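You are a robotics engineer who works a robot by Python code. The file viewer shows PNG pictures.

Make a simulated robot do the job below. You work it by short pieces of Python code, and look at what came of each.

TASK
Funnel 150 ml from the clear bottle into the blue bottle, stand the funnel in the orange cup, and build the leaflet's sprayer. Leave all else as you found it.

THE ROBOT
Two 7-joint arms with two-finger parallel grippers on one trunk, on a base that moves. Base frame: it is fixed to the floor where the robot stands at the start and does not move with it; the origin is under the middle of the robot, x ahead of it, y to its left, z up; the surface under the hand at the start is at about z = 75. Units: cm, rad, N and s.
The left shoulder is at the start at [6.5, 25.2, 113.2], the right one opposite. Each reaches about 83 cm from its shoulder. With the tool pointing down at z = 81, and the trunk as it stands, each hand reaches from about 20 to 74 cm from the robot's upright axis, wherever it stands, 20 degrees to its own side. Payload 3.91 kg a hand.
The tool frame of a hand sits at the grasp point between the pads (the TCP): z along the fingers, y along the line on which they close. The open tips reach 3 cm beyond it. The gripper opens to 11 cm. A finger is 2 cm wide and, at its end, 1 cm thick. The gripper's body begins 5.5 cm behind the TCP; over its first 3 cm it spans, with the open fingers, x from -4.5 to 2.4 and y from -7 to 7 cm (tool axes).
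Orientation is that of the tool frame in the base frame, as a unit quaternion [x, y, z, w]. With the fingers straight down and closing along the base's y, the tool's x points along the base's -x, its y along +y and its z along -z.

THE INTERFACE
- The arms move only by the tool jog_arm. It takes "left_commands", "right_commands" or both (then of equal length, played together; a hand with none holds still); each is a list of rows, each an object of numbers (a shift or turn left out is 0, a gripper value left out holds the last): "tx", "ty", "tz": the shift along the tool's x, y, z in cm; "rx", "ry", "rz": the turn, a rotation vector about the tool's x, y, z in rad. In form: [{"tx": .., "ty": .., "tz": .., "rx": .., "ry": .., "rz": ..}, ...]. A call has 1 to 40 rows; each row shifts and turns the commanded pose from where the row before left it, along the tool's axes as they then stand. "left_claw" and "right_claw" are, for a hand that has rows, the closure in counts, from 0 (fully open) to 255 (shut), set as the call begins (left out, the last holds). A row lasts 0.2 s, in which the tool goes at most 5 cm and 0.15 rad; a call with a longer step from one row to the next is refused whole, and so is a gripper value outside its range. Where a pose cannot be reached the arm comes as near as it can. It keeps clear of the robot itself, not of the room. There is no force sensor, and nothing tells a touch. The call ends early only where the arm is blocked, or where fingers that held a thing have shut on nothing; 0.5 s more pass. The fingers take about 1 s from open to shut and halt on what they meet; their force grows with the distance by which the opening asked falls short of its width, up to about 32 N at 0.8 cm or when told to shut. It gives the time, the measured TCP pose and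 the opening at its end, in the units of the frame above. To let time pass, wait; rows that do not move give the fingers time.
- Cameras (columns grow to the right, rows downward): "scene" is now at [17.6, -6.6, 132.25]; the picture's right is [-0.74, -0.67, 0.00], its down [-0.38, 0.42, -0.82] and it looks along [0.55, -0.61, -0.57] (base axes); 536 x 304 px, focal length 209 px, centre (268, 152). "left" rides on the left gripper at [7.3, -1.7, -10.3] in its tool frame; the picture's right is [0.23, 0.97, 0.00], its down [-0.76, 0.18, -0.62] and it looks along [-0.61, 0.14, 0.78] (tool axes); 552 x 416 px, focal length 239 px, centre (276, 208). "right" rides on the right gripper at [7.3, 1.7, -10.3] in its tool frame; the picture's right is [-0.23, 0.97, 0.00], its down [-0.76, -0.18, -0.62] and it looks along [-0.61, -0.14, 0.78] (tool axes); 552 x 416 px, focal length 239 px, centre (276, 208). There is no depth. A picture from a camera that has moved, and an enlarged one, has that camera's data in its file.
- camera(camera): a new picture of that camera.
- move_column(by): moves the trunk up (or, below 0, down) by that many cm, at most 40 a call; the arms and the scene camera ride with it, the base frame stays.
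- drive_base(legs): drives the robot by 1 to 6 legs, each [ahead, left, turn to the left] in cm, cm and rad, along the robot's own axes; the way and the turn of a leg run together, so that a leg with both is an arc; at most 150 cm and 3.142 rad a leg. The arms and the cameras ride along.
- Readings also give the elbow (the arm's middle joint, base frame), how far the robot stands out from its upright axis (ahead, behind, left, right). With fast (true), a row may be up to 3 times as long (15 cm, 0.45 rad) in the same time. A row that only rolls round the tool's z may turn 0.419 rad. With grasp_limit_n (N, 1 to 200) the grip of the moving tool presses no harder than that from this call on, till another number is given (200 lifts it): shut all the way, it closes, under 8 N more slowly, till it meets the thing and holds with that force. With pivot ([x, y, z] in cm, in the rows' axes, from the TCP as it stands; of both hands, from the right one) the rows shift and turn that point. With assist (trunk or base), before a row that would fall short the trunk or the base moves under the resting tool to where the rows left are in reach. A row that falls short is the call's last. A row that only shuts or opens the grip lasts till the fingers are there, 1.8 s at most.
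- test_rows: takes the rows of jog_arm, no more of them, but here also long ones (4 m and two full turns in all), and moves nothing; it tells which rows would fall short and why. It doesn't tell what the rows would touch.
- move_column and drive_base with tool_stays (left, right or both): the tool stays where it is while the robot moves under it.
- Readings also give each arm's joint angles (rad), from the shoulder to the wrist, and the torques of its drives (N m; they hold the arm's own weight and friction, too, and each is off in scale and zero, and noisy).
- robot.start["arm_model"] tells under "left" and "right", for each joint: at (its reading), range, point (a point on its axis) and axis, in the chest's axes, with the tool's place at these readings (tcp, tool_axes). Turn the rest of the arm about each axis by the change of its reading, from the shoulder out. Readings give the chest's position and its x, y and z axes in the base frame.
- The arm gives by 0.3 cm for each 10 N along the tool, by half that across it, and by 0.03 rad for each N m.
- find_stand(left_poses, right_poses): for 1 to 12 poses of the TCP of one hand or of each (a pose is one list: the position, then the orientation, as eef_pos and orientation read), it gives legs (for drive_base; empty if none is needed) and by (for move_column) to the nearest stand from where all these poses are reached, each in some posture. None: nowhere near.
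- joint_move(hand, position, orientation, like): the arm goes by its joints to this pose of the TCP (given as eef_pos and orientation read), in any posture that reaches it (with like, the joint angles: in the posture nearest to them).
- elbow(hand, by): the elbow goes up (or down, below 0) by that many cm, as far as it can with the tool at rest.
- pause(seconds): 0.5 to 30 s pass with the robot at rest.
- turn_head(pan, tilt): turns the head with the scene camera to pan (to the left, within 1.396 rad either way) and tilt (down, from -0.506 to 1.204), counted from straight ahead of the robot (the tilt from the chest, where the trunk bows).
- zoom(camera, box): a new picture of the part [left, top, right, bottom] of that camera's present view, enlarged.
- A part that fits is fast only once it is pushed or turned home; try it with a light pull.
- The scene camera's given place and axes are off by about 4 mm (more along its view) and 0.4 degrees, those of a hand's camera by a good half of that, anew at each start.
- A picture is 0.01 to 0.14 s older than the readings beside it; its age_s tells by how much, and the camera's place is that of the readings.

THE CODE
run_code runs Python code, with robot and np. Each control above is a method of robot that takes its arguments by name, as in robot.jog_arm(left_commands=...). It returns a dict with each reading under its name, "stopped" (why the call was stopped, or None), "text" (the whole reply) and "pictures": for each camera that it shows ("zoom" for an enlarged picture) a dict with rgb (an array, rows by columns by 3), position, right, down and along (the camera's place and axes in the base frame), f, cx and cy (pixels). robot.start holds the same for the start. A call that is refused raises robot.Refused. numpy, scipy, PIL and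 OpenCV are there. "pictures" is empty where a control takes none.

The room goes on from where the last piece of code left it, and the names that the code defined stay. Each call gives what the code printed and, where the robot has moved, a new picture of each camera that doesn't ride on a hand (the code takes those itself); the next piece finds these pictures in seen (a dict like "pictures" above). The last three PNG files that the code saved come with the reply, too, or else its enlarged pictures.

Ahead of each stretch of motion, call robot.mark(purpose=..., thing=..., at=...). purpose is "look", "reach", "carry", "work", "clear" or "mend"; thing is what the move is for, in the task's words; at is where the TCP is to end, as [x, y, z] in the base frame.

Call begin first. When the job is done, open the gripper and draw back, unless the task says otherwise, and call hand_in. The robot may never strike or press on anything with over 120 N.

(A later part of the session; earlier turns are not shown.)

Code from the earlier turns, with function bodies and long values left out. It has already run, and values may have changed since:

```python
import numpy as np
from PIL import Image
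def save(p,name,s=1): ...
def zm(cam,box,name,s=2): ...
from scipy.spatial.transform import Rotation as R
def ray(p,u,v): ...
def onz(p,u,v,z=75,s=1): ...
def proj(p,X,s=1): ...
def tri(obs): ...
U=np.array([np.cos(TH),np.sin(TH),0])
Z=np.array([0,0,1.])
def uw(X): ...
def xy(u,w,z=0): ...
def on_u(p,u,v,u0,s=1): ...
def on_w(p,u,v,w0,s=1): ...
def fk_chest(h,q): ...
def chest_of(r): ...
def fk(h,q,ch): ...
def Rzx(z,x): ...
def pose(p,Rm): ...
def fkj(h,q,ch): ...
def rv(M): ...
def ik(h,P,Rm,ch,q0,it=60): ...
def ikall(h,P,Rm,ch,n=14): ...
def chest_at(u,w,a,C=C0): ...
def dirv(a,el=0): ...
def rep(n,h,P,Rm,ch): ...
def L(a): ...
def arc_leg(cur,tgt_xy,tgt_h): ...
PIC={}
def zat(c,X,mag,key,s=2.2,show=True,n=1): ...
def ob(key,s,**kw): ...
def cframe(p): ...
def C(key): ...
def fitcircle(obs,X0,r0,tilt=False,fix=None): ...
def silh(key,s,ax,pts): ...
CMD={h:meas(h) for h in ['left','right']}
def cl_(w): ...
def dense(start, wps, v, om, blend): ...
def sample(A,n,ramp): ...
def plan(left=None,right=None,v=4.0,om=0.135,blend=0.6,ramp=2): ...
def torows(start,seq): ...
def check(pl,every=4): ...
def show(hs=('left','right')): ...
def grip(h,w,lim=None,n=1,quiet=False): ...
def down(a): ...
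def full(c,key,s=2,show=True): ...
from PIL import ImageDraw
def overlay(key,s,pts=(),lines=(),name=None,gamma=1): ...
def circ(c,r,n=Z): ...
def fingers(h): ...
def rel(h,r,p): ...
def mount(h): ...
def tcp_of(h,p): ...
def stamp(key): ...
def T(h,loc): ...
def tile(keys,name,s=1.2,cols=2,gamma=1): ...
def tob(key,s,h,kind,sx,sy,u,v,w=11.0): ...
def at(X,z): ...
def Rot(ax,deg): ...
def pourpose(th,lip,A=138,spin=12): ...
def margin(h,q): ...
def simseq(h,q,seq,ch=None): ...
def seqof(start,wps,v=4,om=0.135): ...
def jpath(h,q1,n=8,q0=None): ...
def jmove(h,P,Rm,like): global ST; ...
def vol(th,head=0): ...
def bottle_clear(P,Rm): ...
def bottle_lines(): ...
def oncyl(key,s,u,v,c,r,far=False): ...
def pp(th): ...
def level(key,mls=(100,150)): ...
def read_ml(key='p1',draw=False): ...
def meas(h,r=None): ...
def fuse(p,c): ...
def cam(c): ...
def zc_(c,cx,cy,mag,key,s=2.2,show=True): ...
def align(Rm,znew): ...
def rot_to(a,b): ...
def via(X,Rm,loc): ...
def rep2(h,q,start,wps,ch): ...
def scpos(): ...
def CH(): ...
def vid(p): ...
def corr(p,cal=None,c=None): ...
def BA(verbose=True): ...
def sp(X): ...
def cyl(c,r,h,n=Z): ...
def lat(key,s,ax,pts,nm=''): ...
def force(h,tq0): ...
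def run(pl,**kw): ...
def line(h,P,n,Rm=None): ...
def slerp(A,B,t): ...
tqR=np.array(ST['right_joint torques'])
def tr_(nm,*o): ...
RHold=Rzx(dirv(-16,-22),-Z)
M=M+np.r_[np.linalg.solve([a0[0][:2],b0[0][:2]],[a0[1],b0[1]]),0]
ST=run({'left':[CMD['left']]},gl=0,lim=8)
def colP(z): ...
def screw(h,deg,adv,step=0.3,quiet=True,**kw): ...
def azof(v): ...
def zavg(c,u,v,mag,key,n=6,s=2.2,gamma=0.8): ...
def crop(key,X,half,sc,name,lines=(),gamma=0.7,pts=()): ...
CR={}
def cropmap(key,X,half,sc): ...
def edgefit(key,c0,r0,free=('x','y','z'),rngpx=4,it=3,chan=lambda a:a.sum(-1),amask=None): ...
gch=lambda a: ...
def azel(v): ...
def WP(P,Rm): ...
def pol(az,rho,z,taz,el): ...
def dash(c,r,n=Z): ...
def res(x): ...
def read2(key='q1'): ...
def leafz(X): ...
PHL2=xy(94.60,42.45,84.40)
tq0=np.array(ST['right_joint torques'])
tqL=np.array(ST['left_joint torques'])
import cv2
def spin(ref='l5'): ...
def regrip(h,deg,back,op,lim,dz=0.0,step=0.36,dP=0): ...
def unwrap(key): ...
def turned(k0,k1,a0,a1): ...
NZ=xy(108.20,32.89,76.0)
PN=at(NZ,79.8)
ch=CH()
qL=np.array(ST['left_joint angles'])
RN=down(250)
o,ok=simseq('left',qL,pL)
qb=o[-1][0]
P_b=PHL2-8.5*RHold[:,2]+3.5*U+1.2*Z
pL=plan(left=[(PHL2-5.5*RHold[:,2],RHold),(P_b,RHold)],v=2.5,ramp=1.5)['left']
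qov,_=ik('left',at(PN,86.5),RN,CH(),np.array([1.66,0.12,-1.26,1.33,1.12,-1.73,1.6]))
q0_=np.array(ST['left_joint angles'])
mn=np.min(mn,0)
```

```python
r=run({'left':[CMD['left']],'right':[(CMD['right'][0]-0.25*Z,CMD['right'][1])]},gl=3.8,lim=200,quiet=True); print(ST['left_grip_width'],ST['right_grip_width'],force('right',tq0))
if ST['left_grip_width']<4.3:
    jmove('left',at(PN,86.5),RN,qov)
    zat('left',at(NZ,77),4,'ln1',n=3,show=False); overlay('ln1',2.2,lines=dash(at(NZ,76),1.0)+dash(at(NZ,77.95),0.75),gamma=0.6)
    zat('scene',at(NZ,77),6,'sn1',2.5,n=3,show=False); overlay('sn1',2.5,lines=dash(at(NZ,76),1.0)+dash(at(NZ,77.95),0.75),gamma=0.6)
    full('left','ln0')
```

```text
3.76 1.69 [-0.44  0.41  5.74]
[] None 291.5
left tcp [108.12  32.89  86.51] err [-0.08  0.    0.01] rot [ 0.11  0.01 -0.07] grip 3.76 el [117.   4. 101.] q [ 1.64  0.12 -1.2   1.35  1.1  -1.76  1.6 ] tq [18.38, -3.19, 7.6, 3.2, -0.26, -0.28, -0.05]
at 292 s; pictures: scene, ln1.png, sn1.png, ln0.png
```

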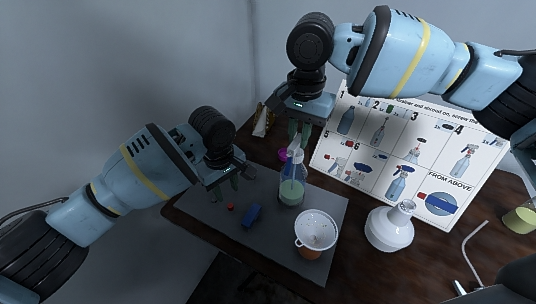

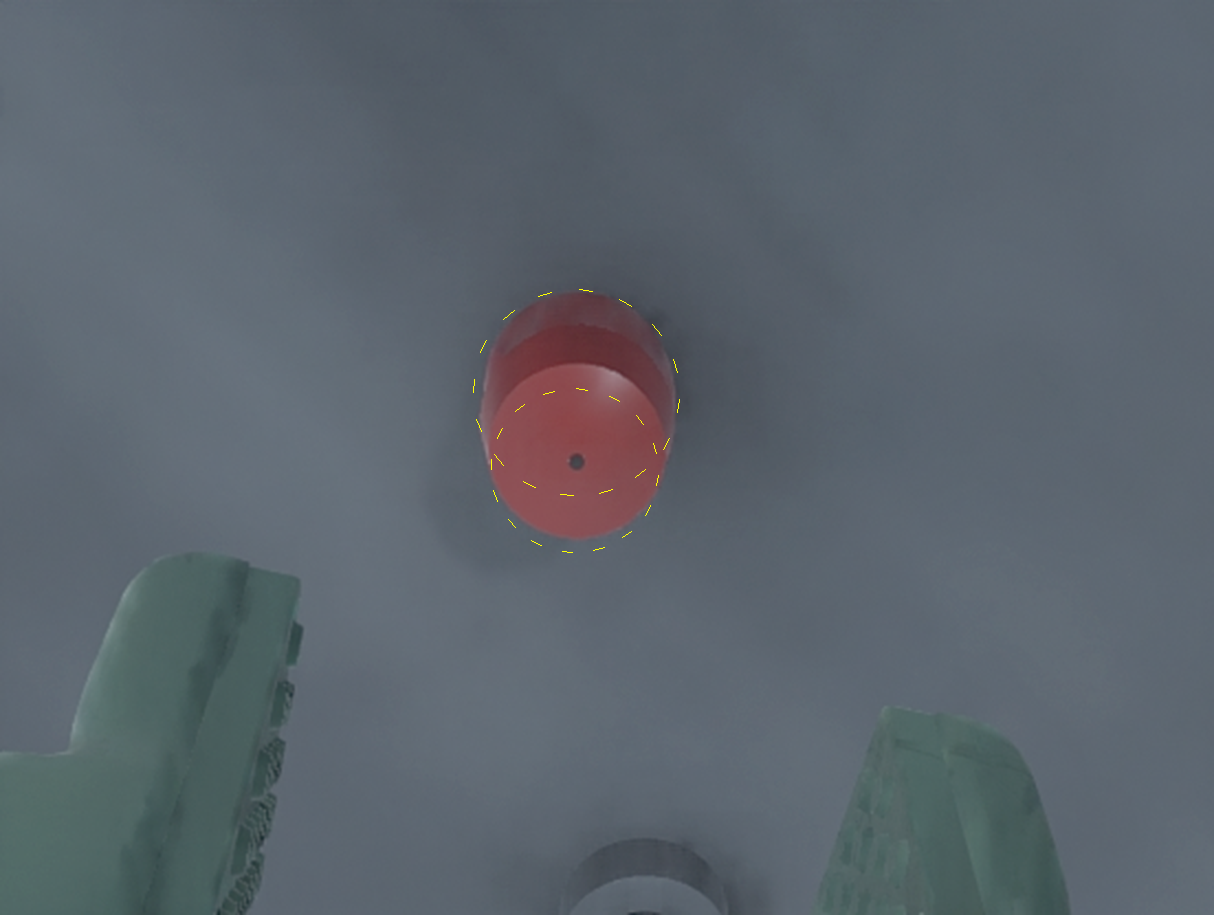

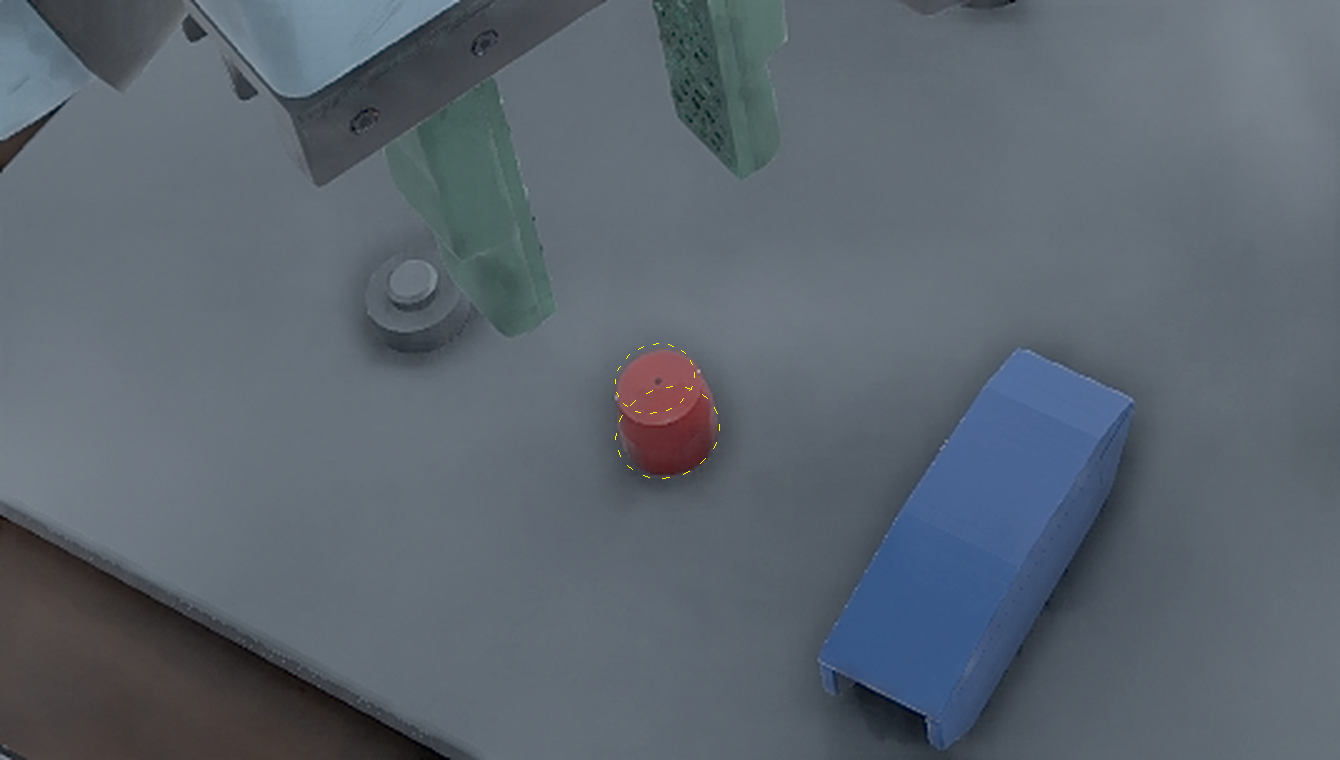

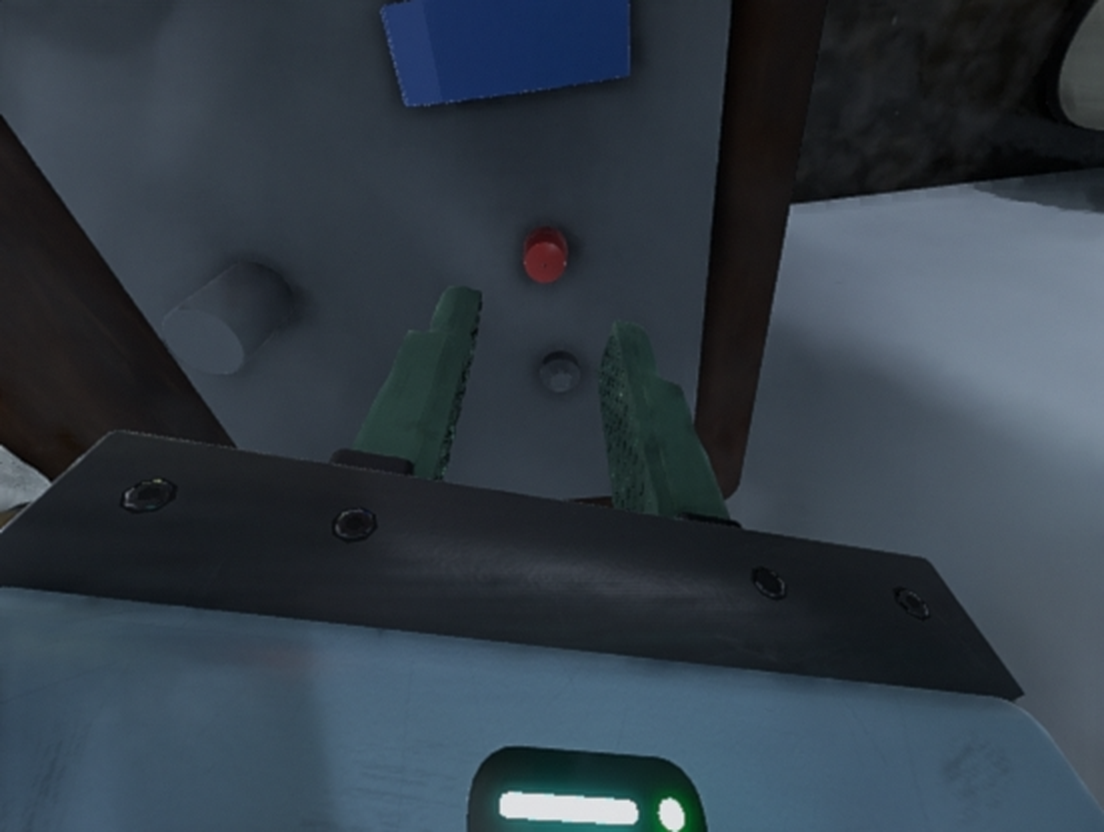

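```python
def rect(key,O,ex,ey,xr,yr,sc,name,grid=1.0,gamma=0.65):
    q=C(key); xs=np.arange(xr[0],xr[1],1/sc); ys=np.arange(yr[1],yr[0],-1/sc)
    X=O+xs[None,:,None]*ex+ys[:,None,None]*ey; d=X-np.array(q['position']); zz=d@np.array(q['along'])
    u=q['cx']+q['f']*(d@np.array(q['right']))/zz-.5; v=q['cy']+q['f']*(d@np.array(q['down']))/zz-.5
    a=cv2.remap((255*(q['rgb']/255.)**gamma).astype('uint8'),u.astype('float32'),v.astype('float32'),cv2.INTER_CUBIC); im=Image.fromarray(a); dr=ImageDraw.Draw(im)
    for x in np.arange(np.ceil(xr[0]),xr[1],grid):
        dr.text(((x-xr[0])*sc+2,2),'%g'%x,fill='yellow')
        for y in np.arange(np.ceil(yr[0]),yr[1],grid):
            px,py=(x-xr[0])*sc,(yr[1]-y)*sc; dr.line([px-4,py,px+4,py],fill='red'); dr.line([px,py-4,px,py+4],fill='red')
            if x==np.ceil(xr[0]): dr.text((2,py),'%g'%y,fill='yellow')
    if name: im.save(name)
    return im
P_,R_=PIC['s11']['tcp']['right']; f_=R_[:,0]; side=np.cross(Z,f_); side*=np.sign(side@(np.array(C('s11')['position'])-P_))
rect('s11',at(P_,0)+0.55*side,f_,Z,(-3,7),(91.5,101),95,'prof.png')
o=np.array(C('rt3')['position']); d=(NZ-o)*[1,1,0]; d/=np.linalg.norm(d); ex=np.cross(d,Z)
rect('ln1',at(NZ,0)-0.95*dirv(azof(NZ-np.array(C('ln1')['position']))),np.cross(dirv(azof(NZ-np.array(C('ln1')['position']))),Z),Z,(-1.5,1.5),(75.5,79),200,'nz.png',grid=0.5)
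print(uw(tri([(C('ln1'),577,461,2.2),(C('sn1'),658,381,2.5)])[0]))
fitcircle([('ln1',2.2,[(577,364),(490,450),(578,539),(666,452),(516,389),(640,390)]),('sn1',2.5,[(617,395),(700,382),(657,425),(662,350)])],at(NZ,77.6),0.8)
```

```text
[108.09  32.85  77.99]
circle [108.11  32.85  77.76] r 0.799 n [0. 0. 1.] rms 0.009
at 292 s; pictures: prof.png, nz.png
```

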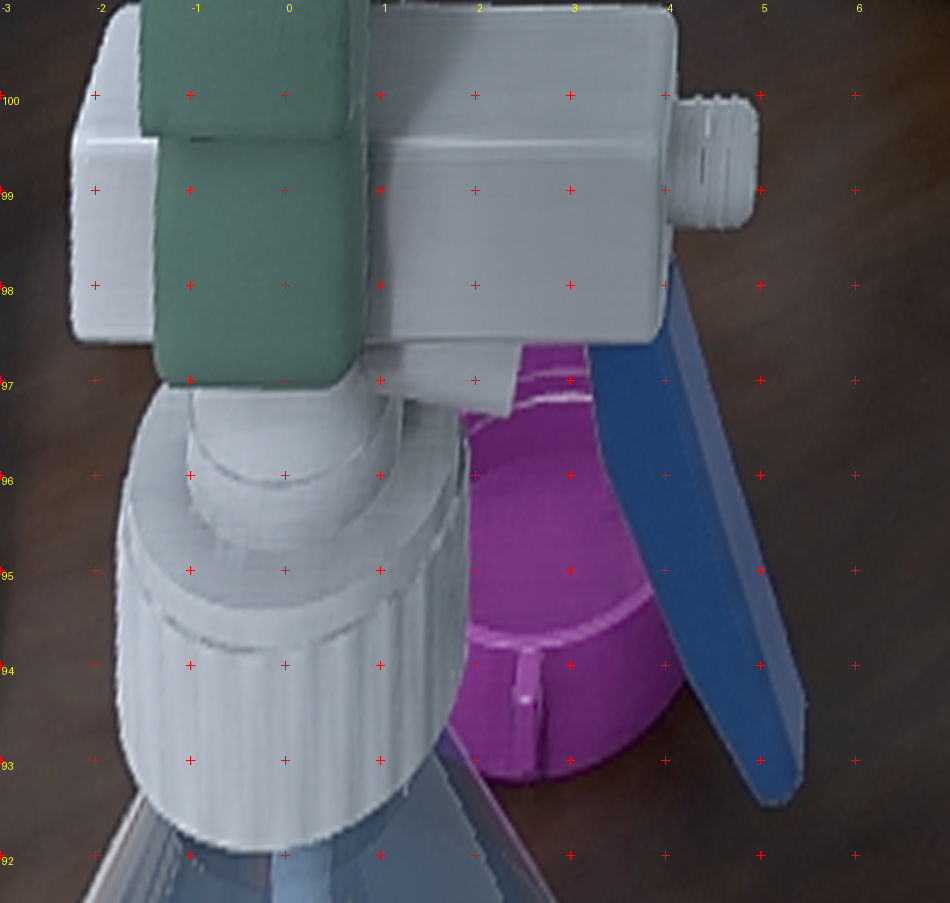

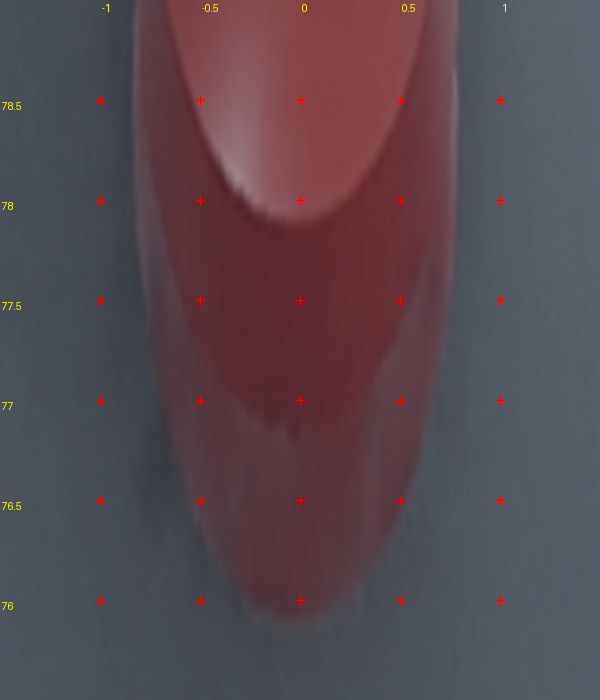

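```python
NZ=xy(108.12,32.86,76.0); PN=xy(108.19,32.86,79.43)
r=run(plan(left=[(PN,RN)],v=2.0))
zat('left',at(NZ,77),3.5,'ln2',n=3,show=False); overlay('ln2',2.2,lines=dash(at(NZ,76),0.95)+dash(at(NZ,77.76),0.8)+fingers('left'),gamma=0.6)
rch=lambda a:a[...,0]*2-a[...,1]-a[...,2]
c_,r_,e_,n_=edgefit('ln2',at(NZ,77.76),0.8,('x','y','z'),rngpx=5,chan=lambda a:a[...,0]); P_,R_=meas('left'); print(uw(c_),e_,R_.T@(c_-P_),R_.T@(NZ-P_))
```

```text
t 293.1 chest [ 75.39  -3.6  114.14]
left tcp [108.1   32.98  79.37] err [-0.09  0.12 -0.06] rot [ 0.08 -0.06 -0.14] grip 3.76 el [116.   3.  98.] q [ 1.54  0.1  -1.25  1.25  1.01 -1.64  1.55] tq [17.62, -2.77, 7.07, 4.07, -0.25, -0.3, 0.03]
[108.01  32.82  77.81] 0.0036420497605306745 [0.13 0.12 1.56] [0.01 0.12 3.37]
at 293 s; pictures: scene, ln2.png
```

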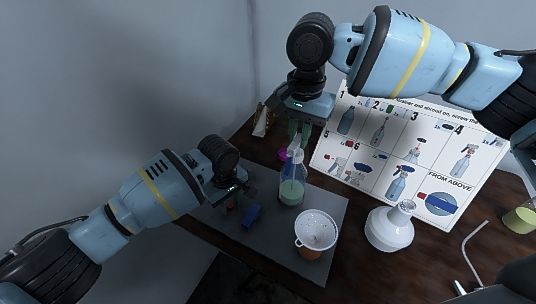

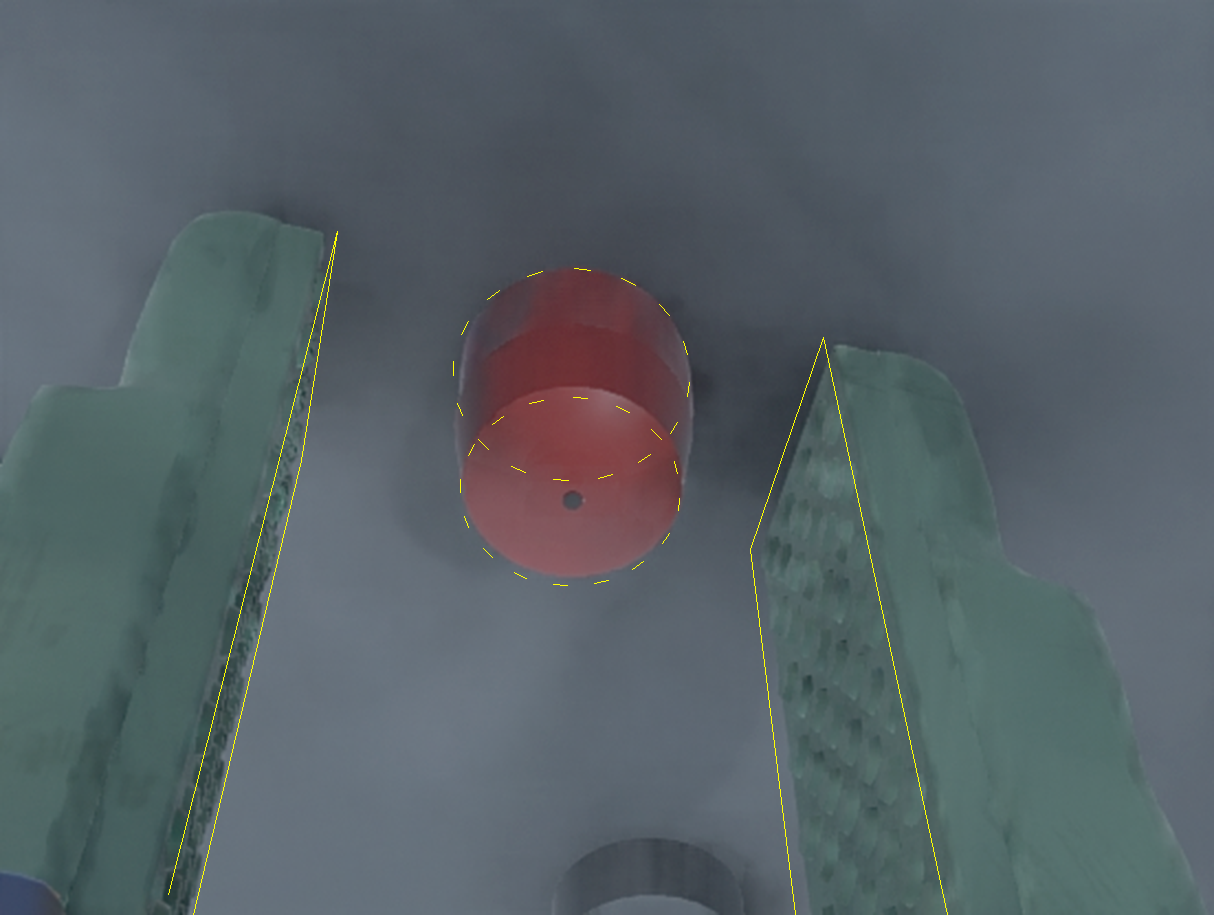

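```python
PN2=PN+RN@np.array([0.03,0.12,-0.04])
r=run({'left':[(PN2,RN)]*6},gl=0,lim=22)
zat('left',at(NZ,77),3.5,'ln3',n=3,show=False); overlay('ln3',2.2,lines=dash(T('left',[0,0,3.41]),0.95)+dash(T('left',[0,0,1.75]),0.8),gamma=0.6)
P_,R_=meas('right'); fS=R_[:,0]; SPG=P_+R_@np.array([4.9,0,2.2]); print(uw(SPG),azel(fS),uw(fS))
zat('right',SPG,6,'rs1',n=3,show=False); overlay('rs1',2.2,lines=dash(SPG,0.42,fS)+dash(SPG-0.85*fS,0.55,fS),gamma=0.8)
zat('scene',SPG,6,'ss1',2.5,n=4,show=False); crop('ss1',SPG,2.2,200,'ss1.png',lines=[circ(SPG,0.42,fS)[::3],circ(SPG-0.85*fS,0.55,fS)[::3]],gamma=0.7)
```

```text
t 294.4 chest [ 75.39  -3.6  114.14]
left tcp [108.12  32.86  79.4 ] err [-0.09  0.13 -0.07] rot [-0.    0.03 -0.11] grip 1.66 el [116.   3.  98.] q [ 1.54  0.11 -1.25  1.26  1.01 -1.64  1.55] tq [17.88, -3.37, 7.26, 3.66, -0.19, -0.3, -0.07]
[94.35 39.46 98.69] (177, 0) [ 0.05 -1.   -0.01]
at 294 s; pictures: scene, ln3.png, rs1.png, ss1.png
```

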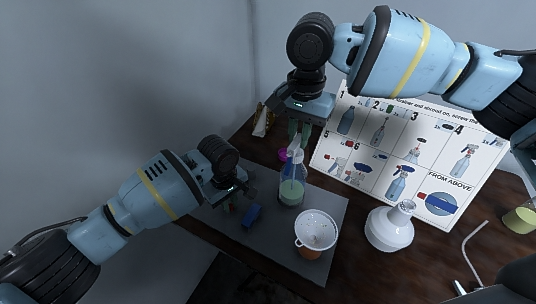

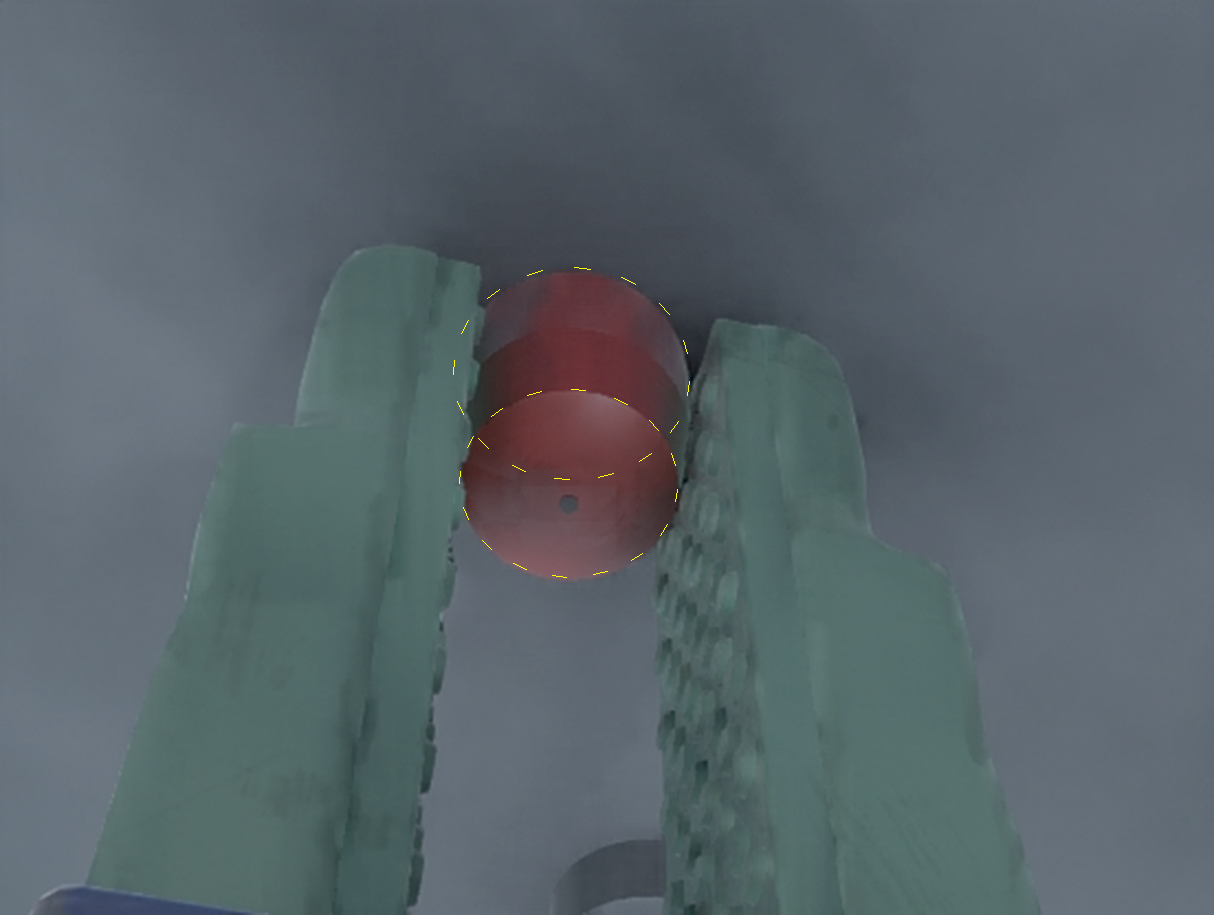

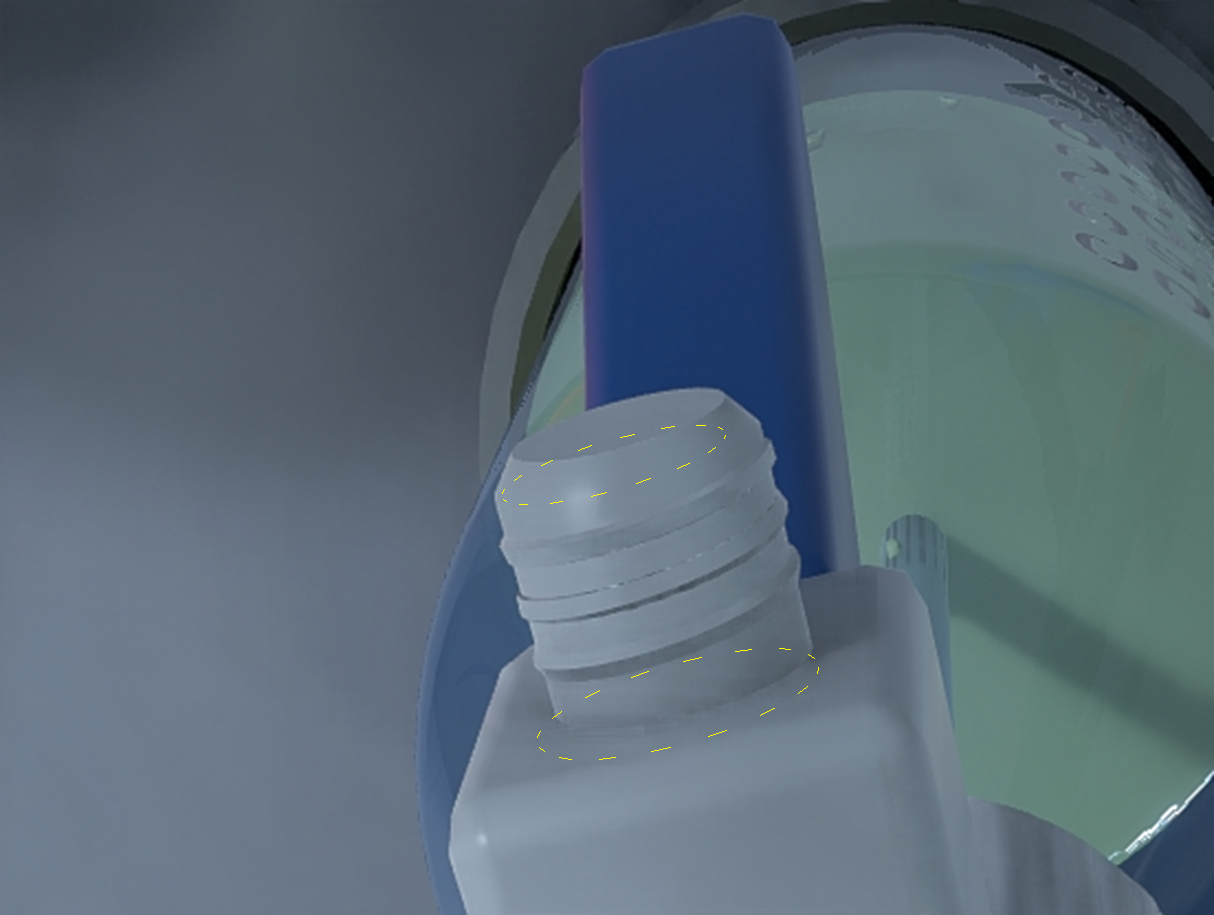

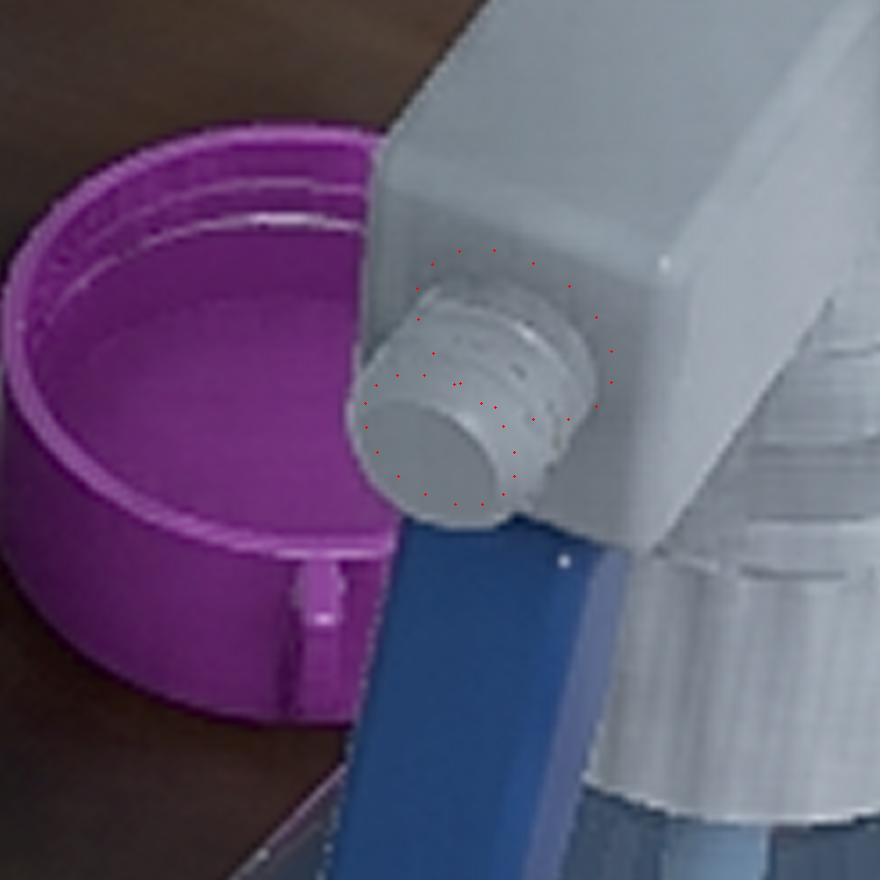

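```python
key_,box,s_=CR['ss1.png']
SPG,e_=tri([(C('rs1'),618,424,2.2),(C('ss1'),box[0]+430/s_,box[1]+460/s_,1)]); print(uw(SPG),e_)
aS=-fS; locN=np.array([0,0,3.41])
def RSr(roll): return Rzx(aS,-Z)@R.from_rotvec([0,0,roll]).as_matrix()
RS0=RSr(-1.55)
wl=[(PN2+3.5*Z,RN,2.0),(xy(104,32.5,91),slerp(RN,RS0,0.5)),via(SPG-3.0*aS,RS0,locN),via(SPG-0.7*aS,RS0,locN)+(1.2,)]
pl=plan(left=wl); check(pl,2)
```

```text
[94.39 39.37 98.61] [0.02, 0.02]
left 18 rows
   1 tcp [108.2  32.7  81.4] wr [108.  33. 100.] el [116.   3.  99.] [ 1.56  0.12 -1.23  1.3   1.03 -1.68  1.57]
   3 tcp [107.4  32.7  84.6] wr [108.  30. 103.] el [118.   1.  98.] [ 1.55  0.19 -1.18  1.49  1.01 -1.63  1.66]
   5 tcp [106.   32.6  87.2] wr [107.  25. 105.] el [119.  -2.  97.] [ 1.48  0.29 -1.12  1.72  0.91 -1.48  1.77]
   7 tcp [104.6  32.5  89.8] wr [106.  21. 105.] el [120.  -5.  95.] [ 1.39  0.36 -1.08  1.9   0.77 -1.32  1.87]
   9 tcp [102.3  32.6  92.4] wr [104.  17. 104.] el [119.  -7.  92.] [ 1.29  0.38 -1.05  2.04  0.55 -1.17  1.98]
   11 tcp [99.3 32.7 94.8] wr [101.  15. 102.] el [116.  -9.  89.] [ 1.16  0.34 -1.04  2.13  0.26 -1.02  2.08]
   13 tcp [96.3 32.9 97.3] wr [ 98.  14. 100.] el [112.  -9.  86.] [ 1.    0.26 -1.03  2.15 -0.06 -0.85  2.16]
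   15 tcp [94.7 34.1 98.6] wr [96. 15. 98.] el [109.  -9.  84.] [ 0.93  0.17 -1.01  2.1  -0.22 -0.73  2.2 ]
   17 tcp [94.6 35.3 98.6] wr [96. 16. 98.] el [108.  -8.  84.] [ 0.95  0.15 -1.01  2.06 -0.22 -0.72  2.2 ]
every row is in reach
at 294 s; pictures: scene
```

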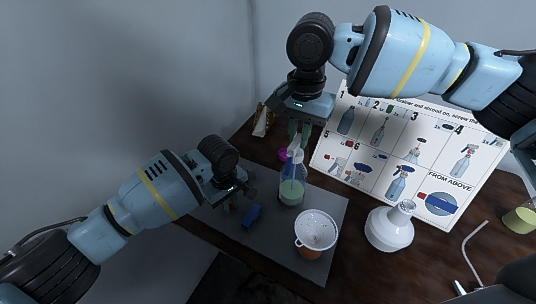

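```python
RS0=RSr(-2.0)
wl=[(PN2+3.5*Z,RN,2.0),(xy(104,32.5,91),slerp(RN,RS0,0.5)),via(SPG-3.0*aS,RS0,locN),via(SPG-0.7*aS,RS0,locN)+(1.2,)]
pl=plan(left=wl)
t_=robot.test_rows(left_commands=torows(CMD['left'],pl['left']))['text']; print(t_)
def nozviews():
    N0=T('left',locN); aN=meas('left')[1][:,2]; print('nozzle base',uw(N0),'rel spigot',uw(N0-SPG),'along',round((N0-SPG)@aS,2),'axis err deg',np.degrees(uw(np.cross(aN,aS))))
    for c,k,s,mg in [('right','rs2',2.2,5),('left','ls2',2.2,5),('scene','ss2',2.5,6)]:
        zat(c,SPG,mg,k,s,n=3,show=False); overlay(k,s,lines=dash(SPG,0.4,aS)+dash(N0,0.93,aN),gamma=0.7)
if t_.startswith('every'):
    robot.mark(purpose='carry',thing='red nozzle',at=L(via(SPG,RS0,locN)[0]))
    r=run(pl); nozviews()
```

```text
every row is in reach
t 298.7 chest [ 75.49  -3.57 114.15]
left tcp [94.65 35.23 98.6 ] err [ 0.05 -0.04  0.01] rot [ 0.25  0.06 -0.07] grip 1.66 el [104.  -9.  82.] q [ 0.81  0.05 -0.88  2.06 -0.1  -0.69  2.37] tq [10.24, -6.63, 3.85, 6.7, -0.31, 0.61, 0.01]
nozzle base [94.47 38.63 98.6 ] rel spigot [ 0.08 -0.74 -0.01] along -0.74 axis err deg [-0.25 -0.01  0.07]
at 299 s; pictures: scene, rs2.png, ls2.png, ss2.png
```

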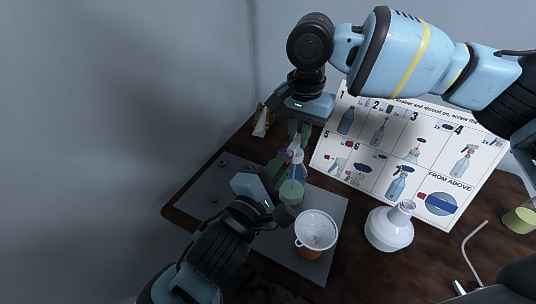

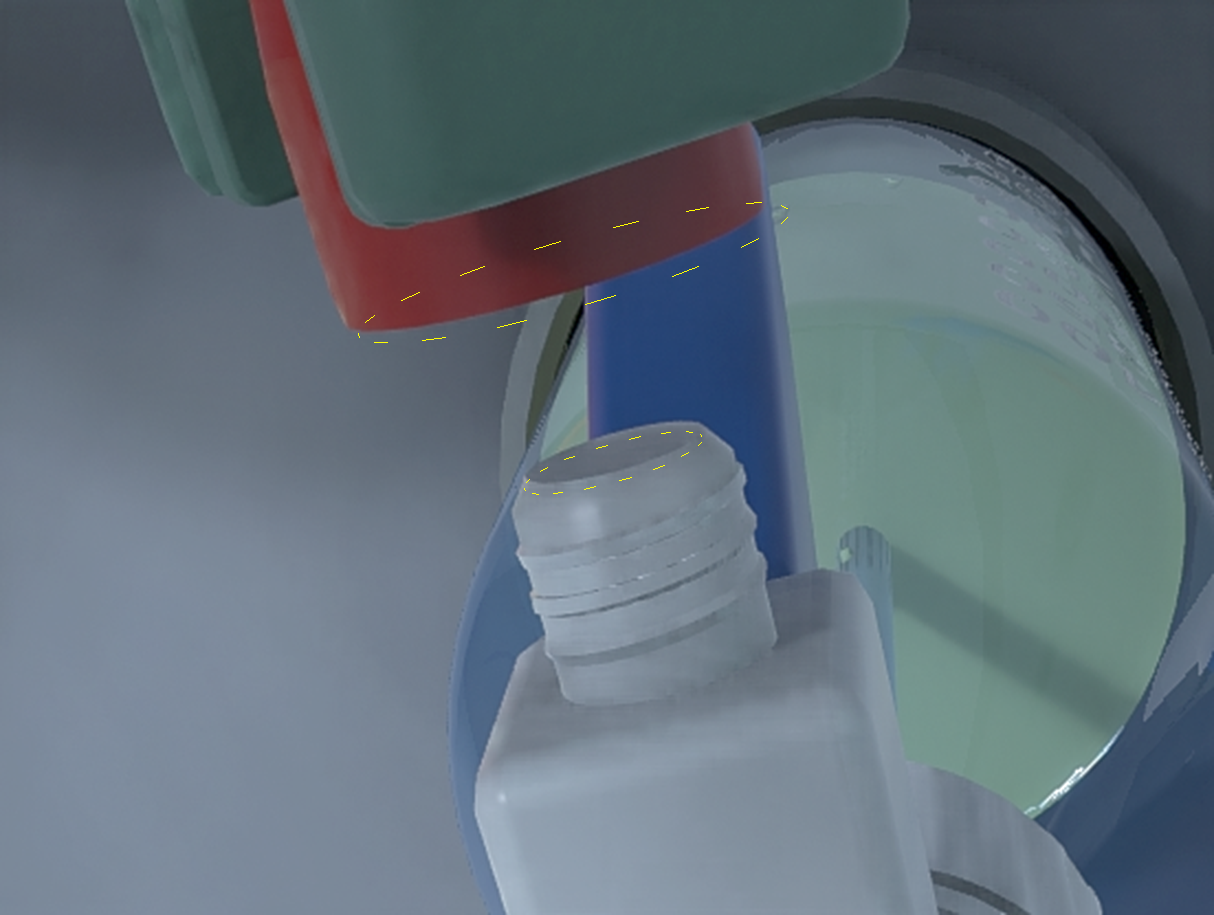

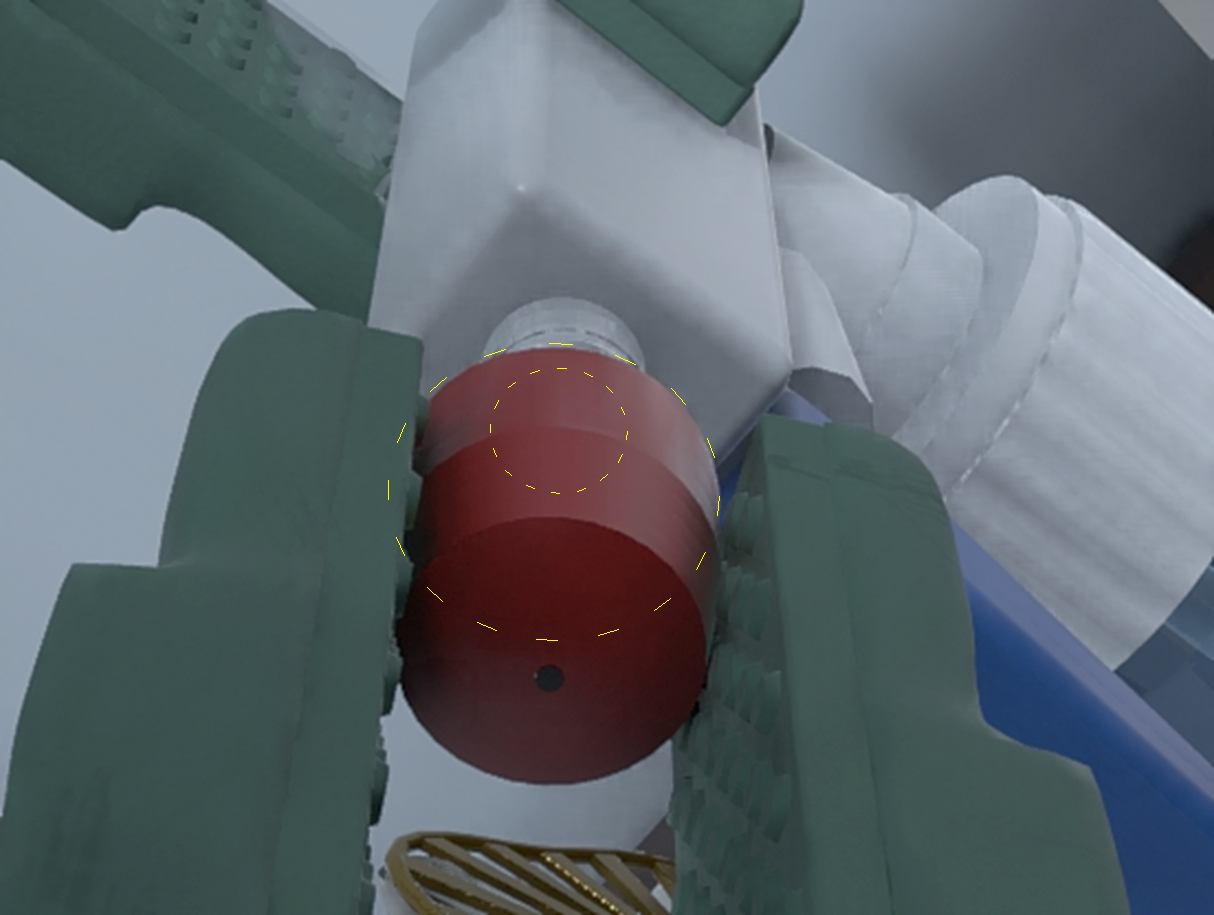

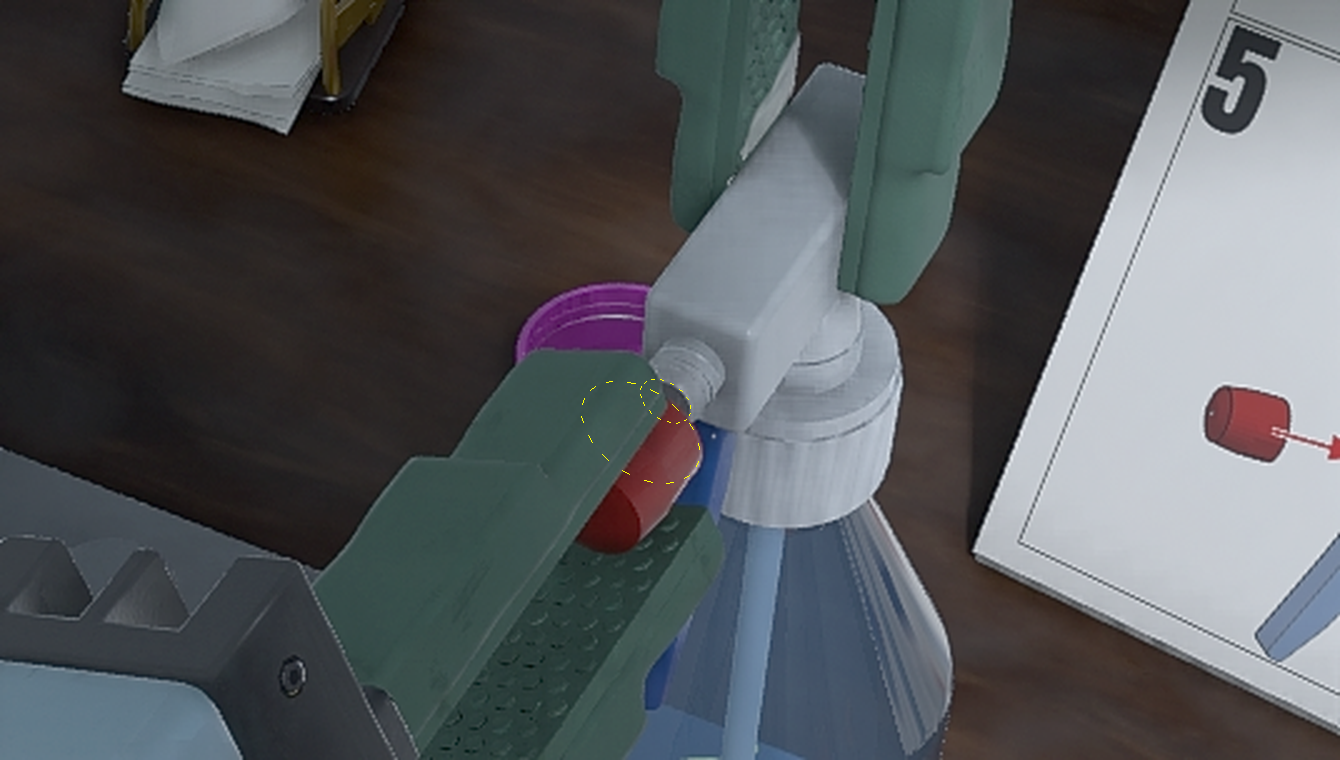

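```python
PNs=CMD['left'][0]+0.74*aS; RS0=RSr(-2.42)
def nozP(d): return PNs+d*aS
def nstate(): 
    d=(T('left',locN)-T('right',locSP)); print('in %.2f cmd %.2f'%(d@aS,(CMD['left'][0]-PNs)@aS),'lat',uw(d-aS*(d@aS)),'FL',force('left',tqL),'FR',force('right',tqR),'q7 %.2f t7 %.2f'%(ST['left_joint angles'][6],ST['left_joint torques'][6]),'w',ST['left_grip_width'],'el',uw(np.array(ST['left_elbow'])).round())
P_,R_=meas('right'); locSP=R_.T@(SPG-P_)
r=run({'left':line('left',nozP(0.0),3,RS0)},quiet=True); tqL=np.array(ST['left_joint torques']); tqR=np.array(ST['right_joint torques']); nstate()
for d_ in [0.45,0.75,1.05]:
    r=run({'left':line('left',nozP(d_),2)},quiet=True); nstate()
    if (force('right',tqR)-force('left',tqL))@aS/2>1.8: break
zat('right',SPG,5,'rs3',n=2); zat('left',SPG,5,'ls3',n=2)
```

```text
in -0.05 cmd 0.00 lat [0.06 0.   0.04] FL [ 0.  0. -0.] FR [ 0.  0. -0.] q7 2.55 t7 -0.03 w 1.66 el [99. -9. 82.]
in 0.52 cmd 0.45 lat [ 0.01  0.   -0.06] FL [ 0.62 -3.51 -0.16] FR [-0.29  0.8  -0.62] q7 2.54 t7 -0.12 w 1.66 el [99. -8. 82.]
in 0.50 cmd 0.75 lat [-0.07 -0.   -0.05] FL [  1.99 -10.96  -2.46] FR [-0.92  3.08 -0.16] q7 2.54 t7 -0.06 w 1.66 el [99. -8. 82.]
in 0.53 cmd 1.05 lat [ 0.04  0.   -0.04] FL [  1.4  -14.06  -3.35] FR [-1.05  6.59 -0.51] q7 2.54 t7 0.00 w 1.66 el [99. -8. 82.]
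at 302 s; pictures: scene, rs3.png, ls3.png
```

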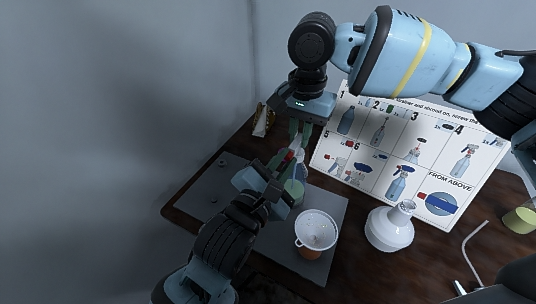

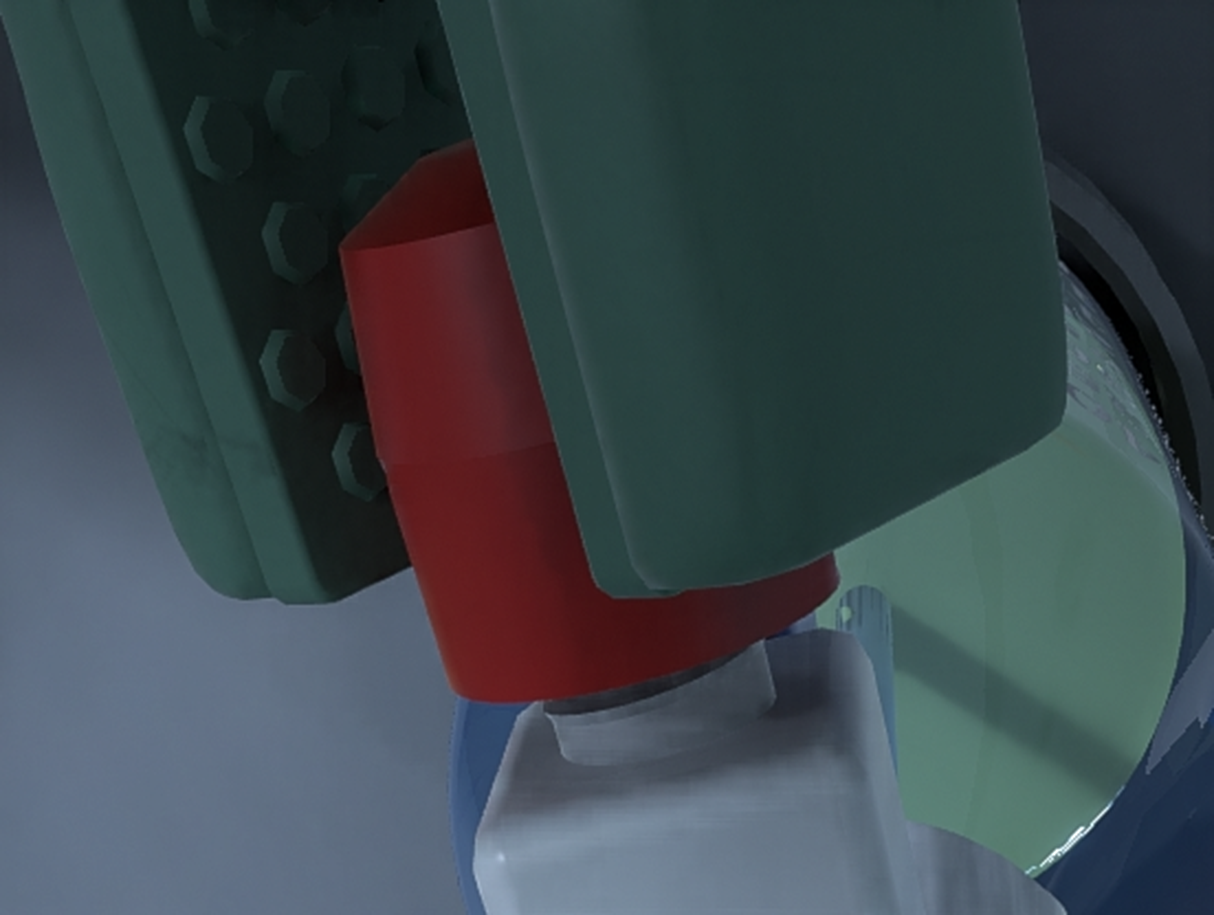

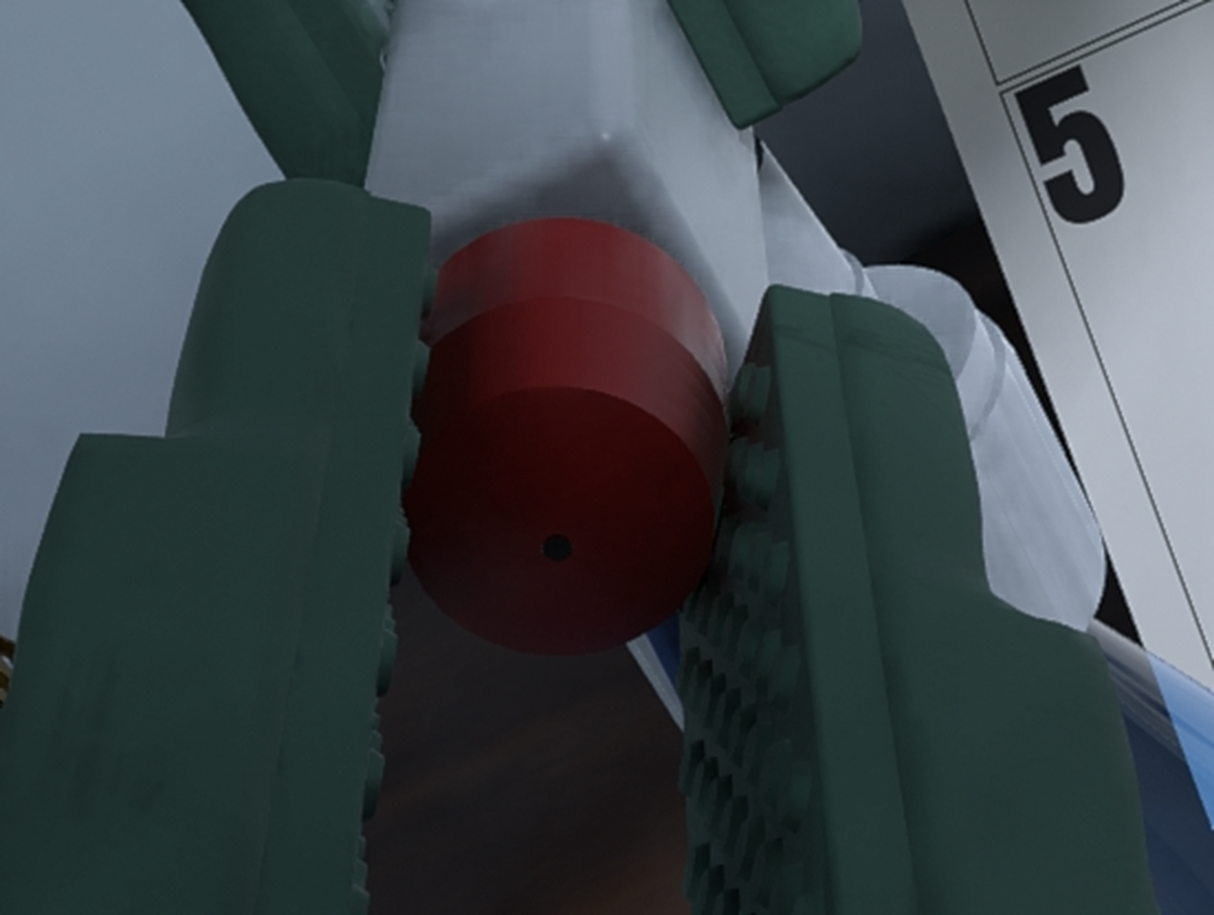

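```python
robot.mark(purpose='work',thing='red nozzle (screw it on)',at=L(nozP(0.95)))
tot=0
for dg,adv in [(180,-0.15),(120,0.05)]:
    P0,R0_=CMD['left']; t_=robot.test_rows(left_commands=[{'rz':float(np.radians(dg)/4)}]*4)['text']
    if not t_.startswith('every'): print(t_); break
    r=screw('left',dg,adv); tot+=dg; nstate(); show(['left'])
    if abs(ST['left_joint torques'][6])>0.22 or r['stopped']: break
zat('right',SPG,5,'rs4',n=2); zat('left',SPG,5,'ls4',n=2); print(tot,ST["left joints allow a turn about the tool's z of"])
```

```text
in 0.55 cmd 0.90 lat [-0.02 -0.    0.08] FL [ -5.59 -20.95  -8.39] FR [-0.51  4.45 -0.05] q7 0.93 t7 -0.09 w 1.66 el [121.  -0. 101.]
left tcp [94.48 36.73 98.57] err [-0.04 -0.17 -0.03] rot [ 0.24 -0.31 -0.06] grip 1.66 el [121.  -0. 101.] q [ 1.7   0.28 -1.71  2.01 -0.45 -0.99  0.93] tq [16.07, -2.35, 9.74, 2.27, -1.31, -0.16, -0.09]
in 0.69 cmd 0.95 lat [-0.   -0.    0.04] FL [ -3.96 -27.62 -10.59] FR [-0.27  5.08 -0.37] q7 -0.50 t7 -0.07 w 1.66 el [116.   7. 118.]
left tcp [94.5  36.85 98.56] err [-0.01 -0.1  -0.04] rot [ 0.12 -0.    0.04] grip 1.66 el [116.   7. 118.] q [ 2.26  0.03 -2.25  2.01 -0.36 -1.26 -0.5 ] tq [15.26, 0.08, 8.42, -2.22, -1.06, -1.02, -0.07]
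300 [0.698, -5.236]
at 307 s; pictures: scene, rs4.png, ls4.png
```

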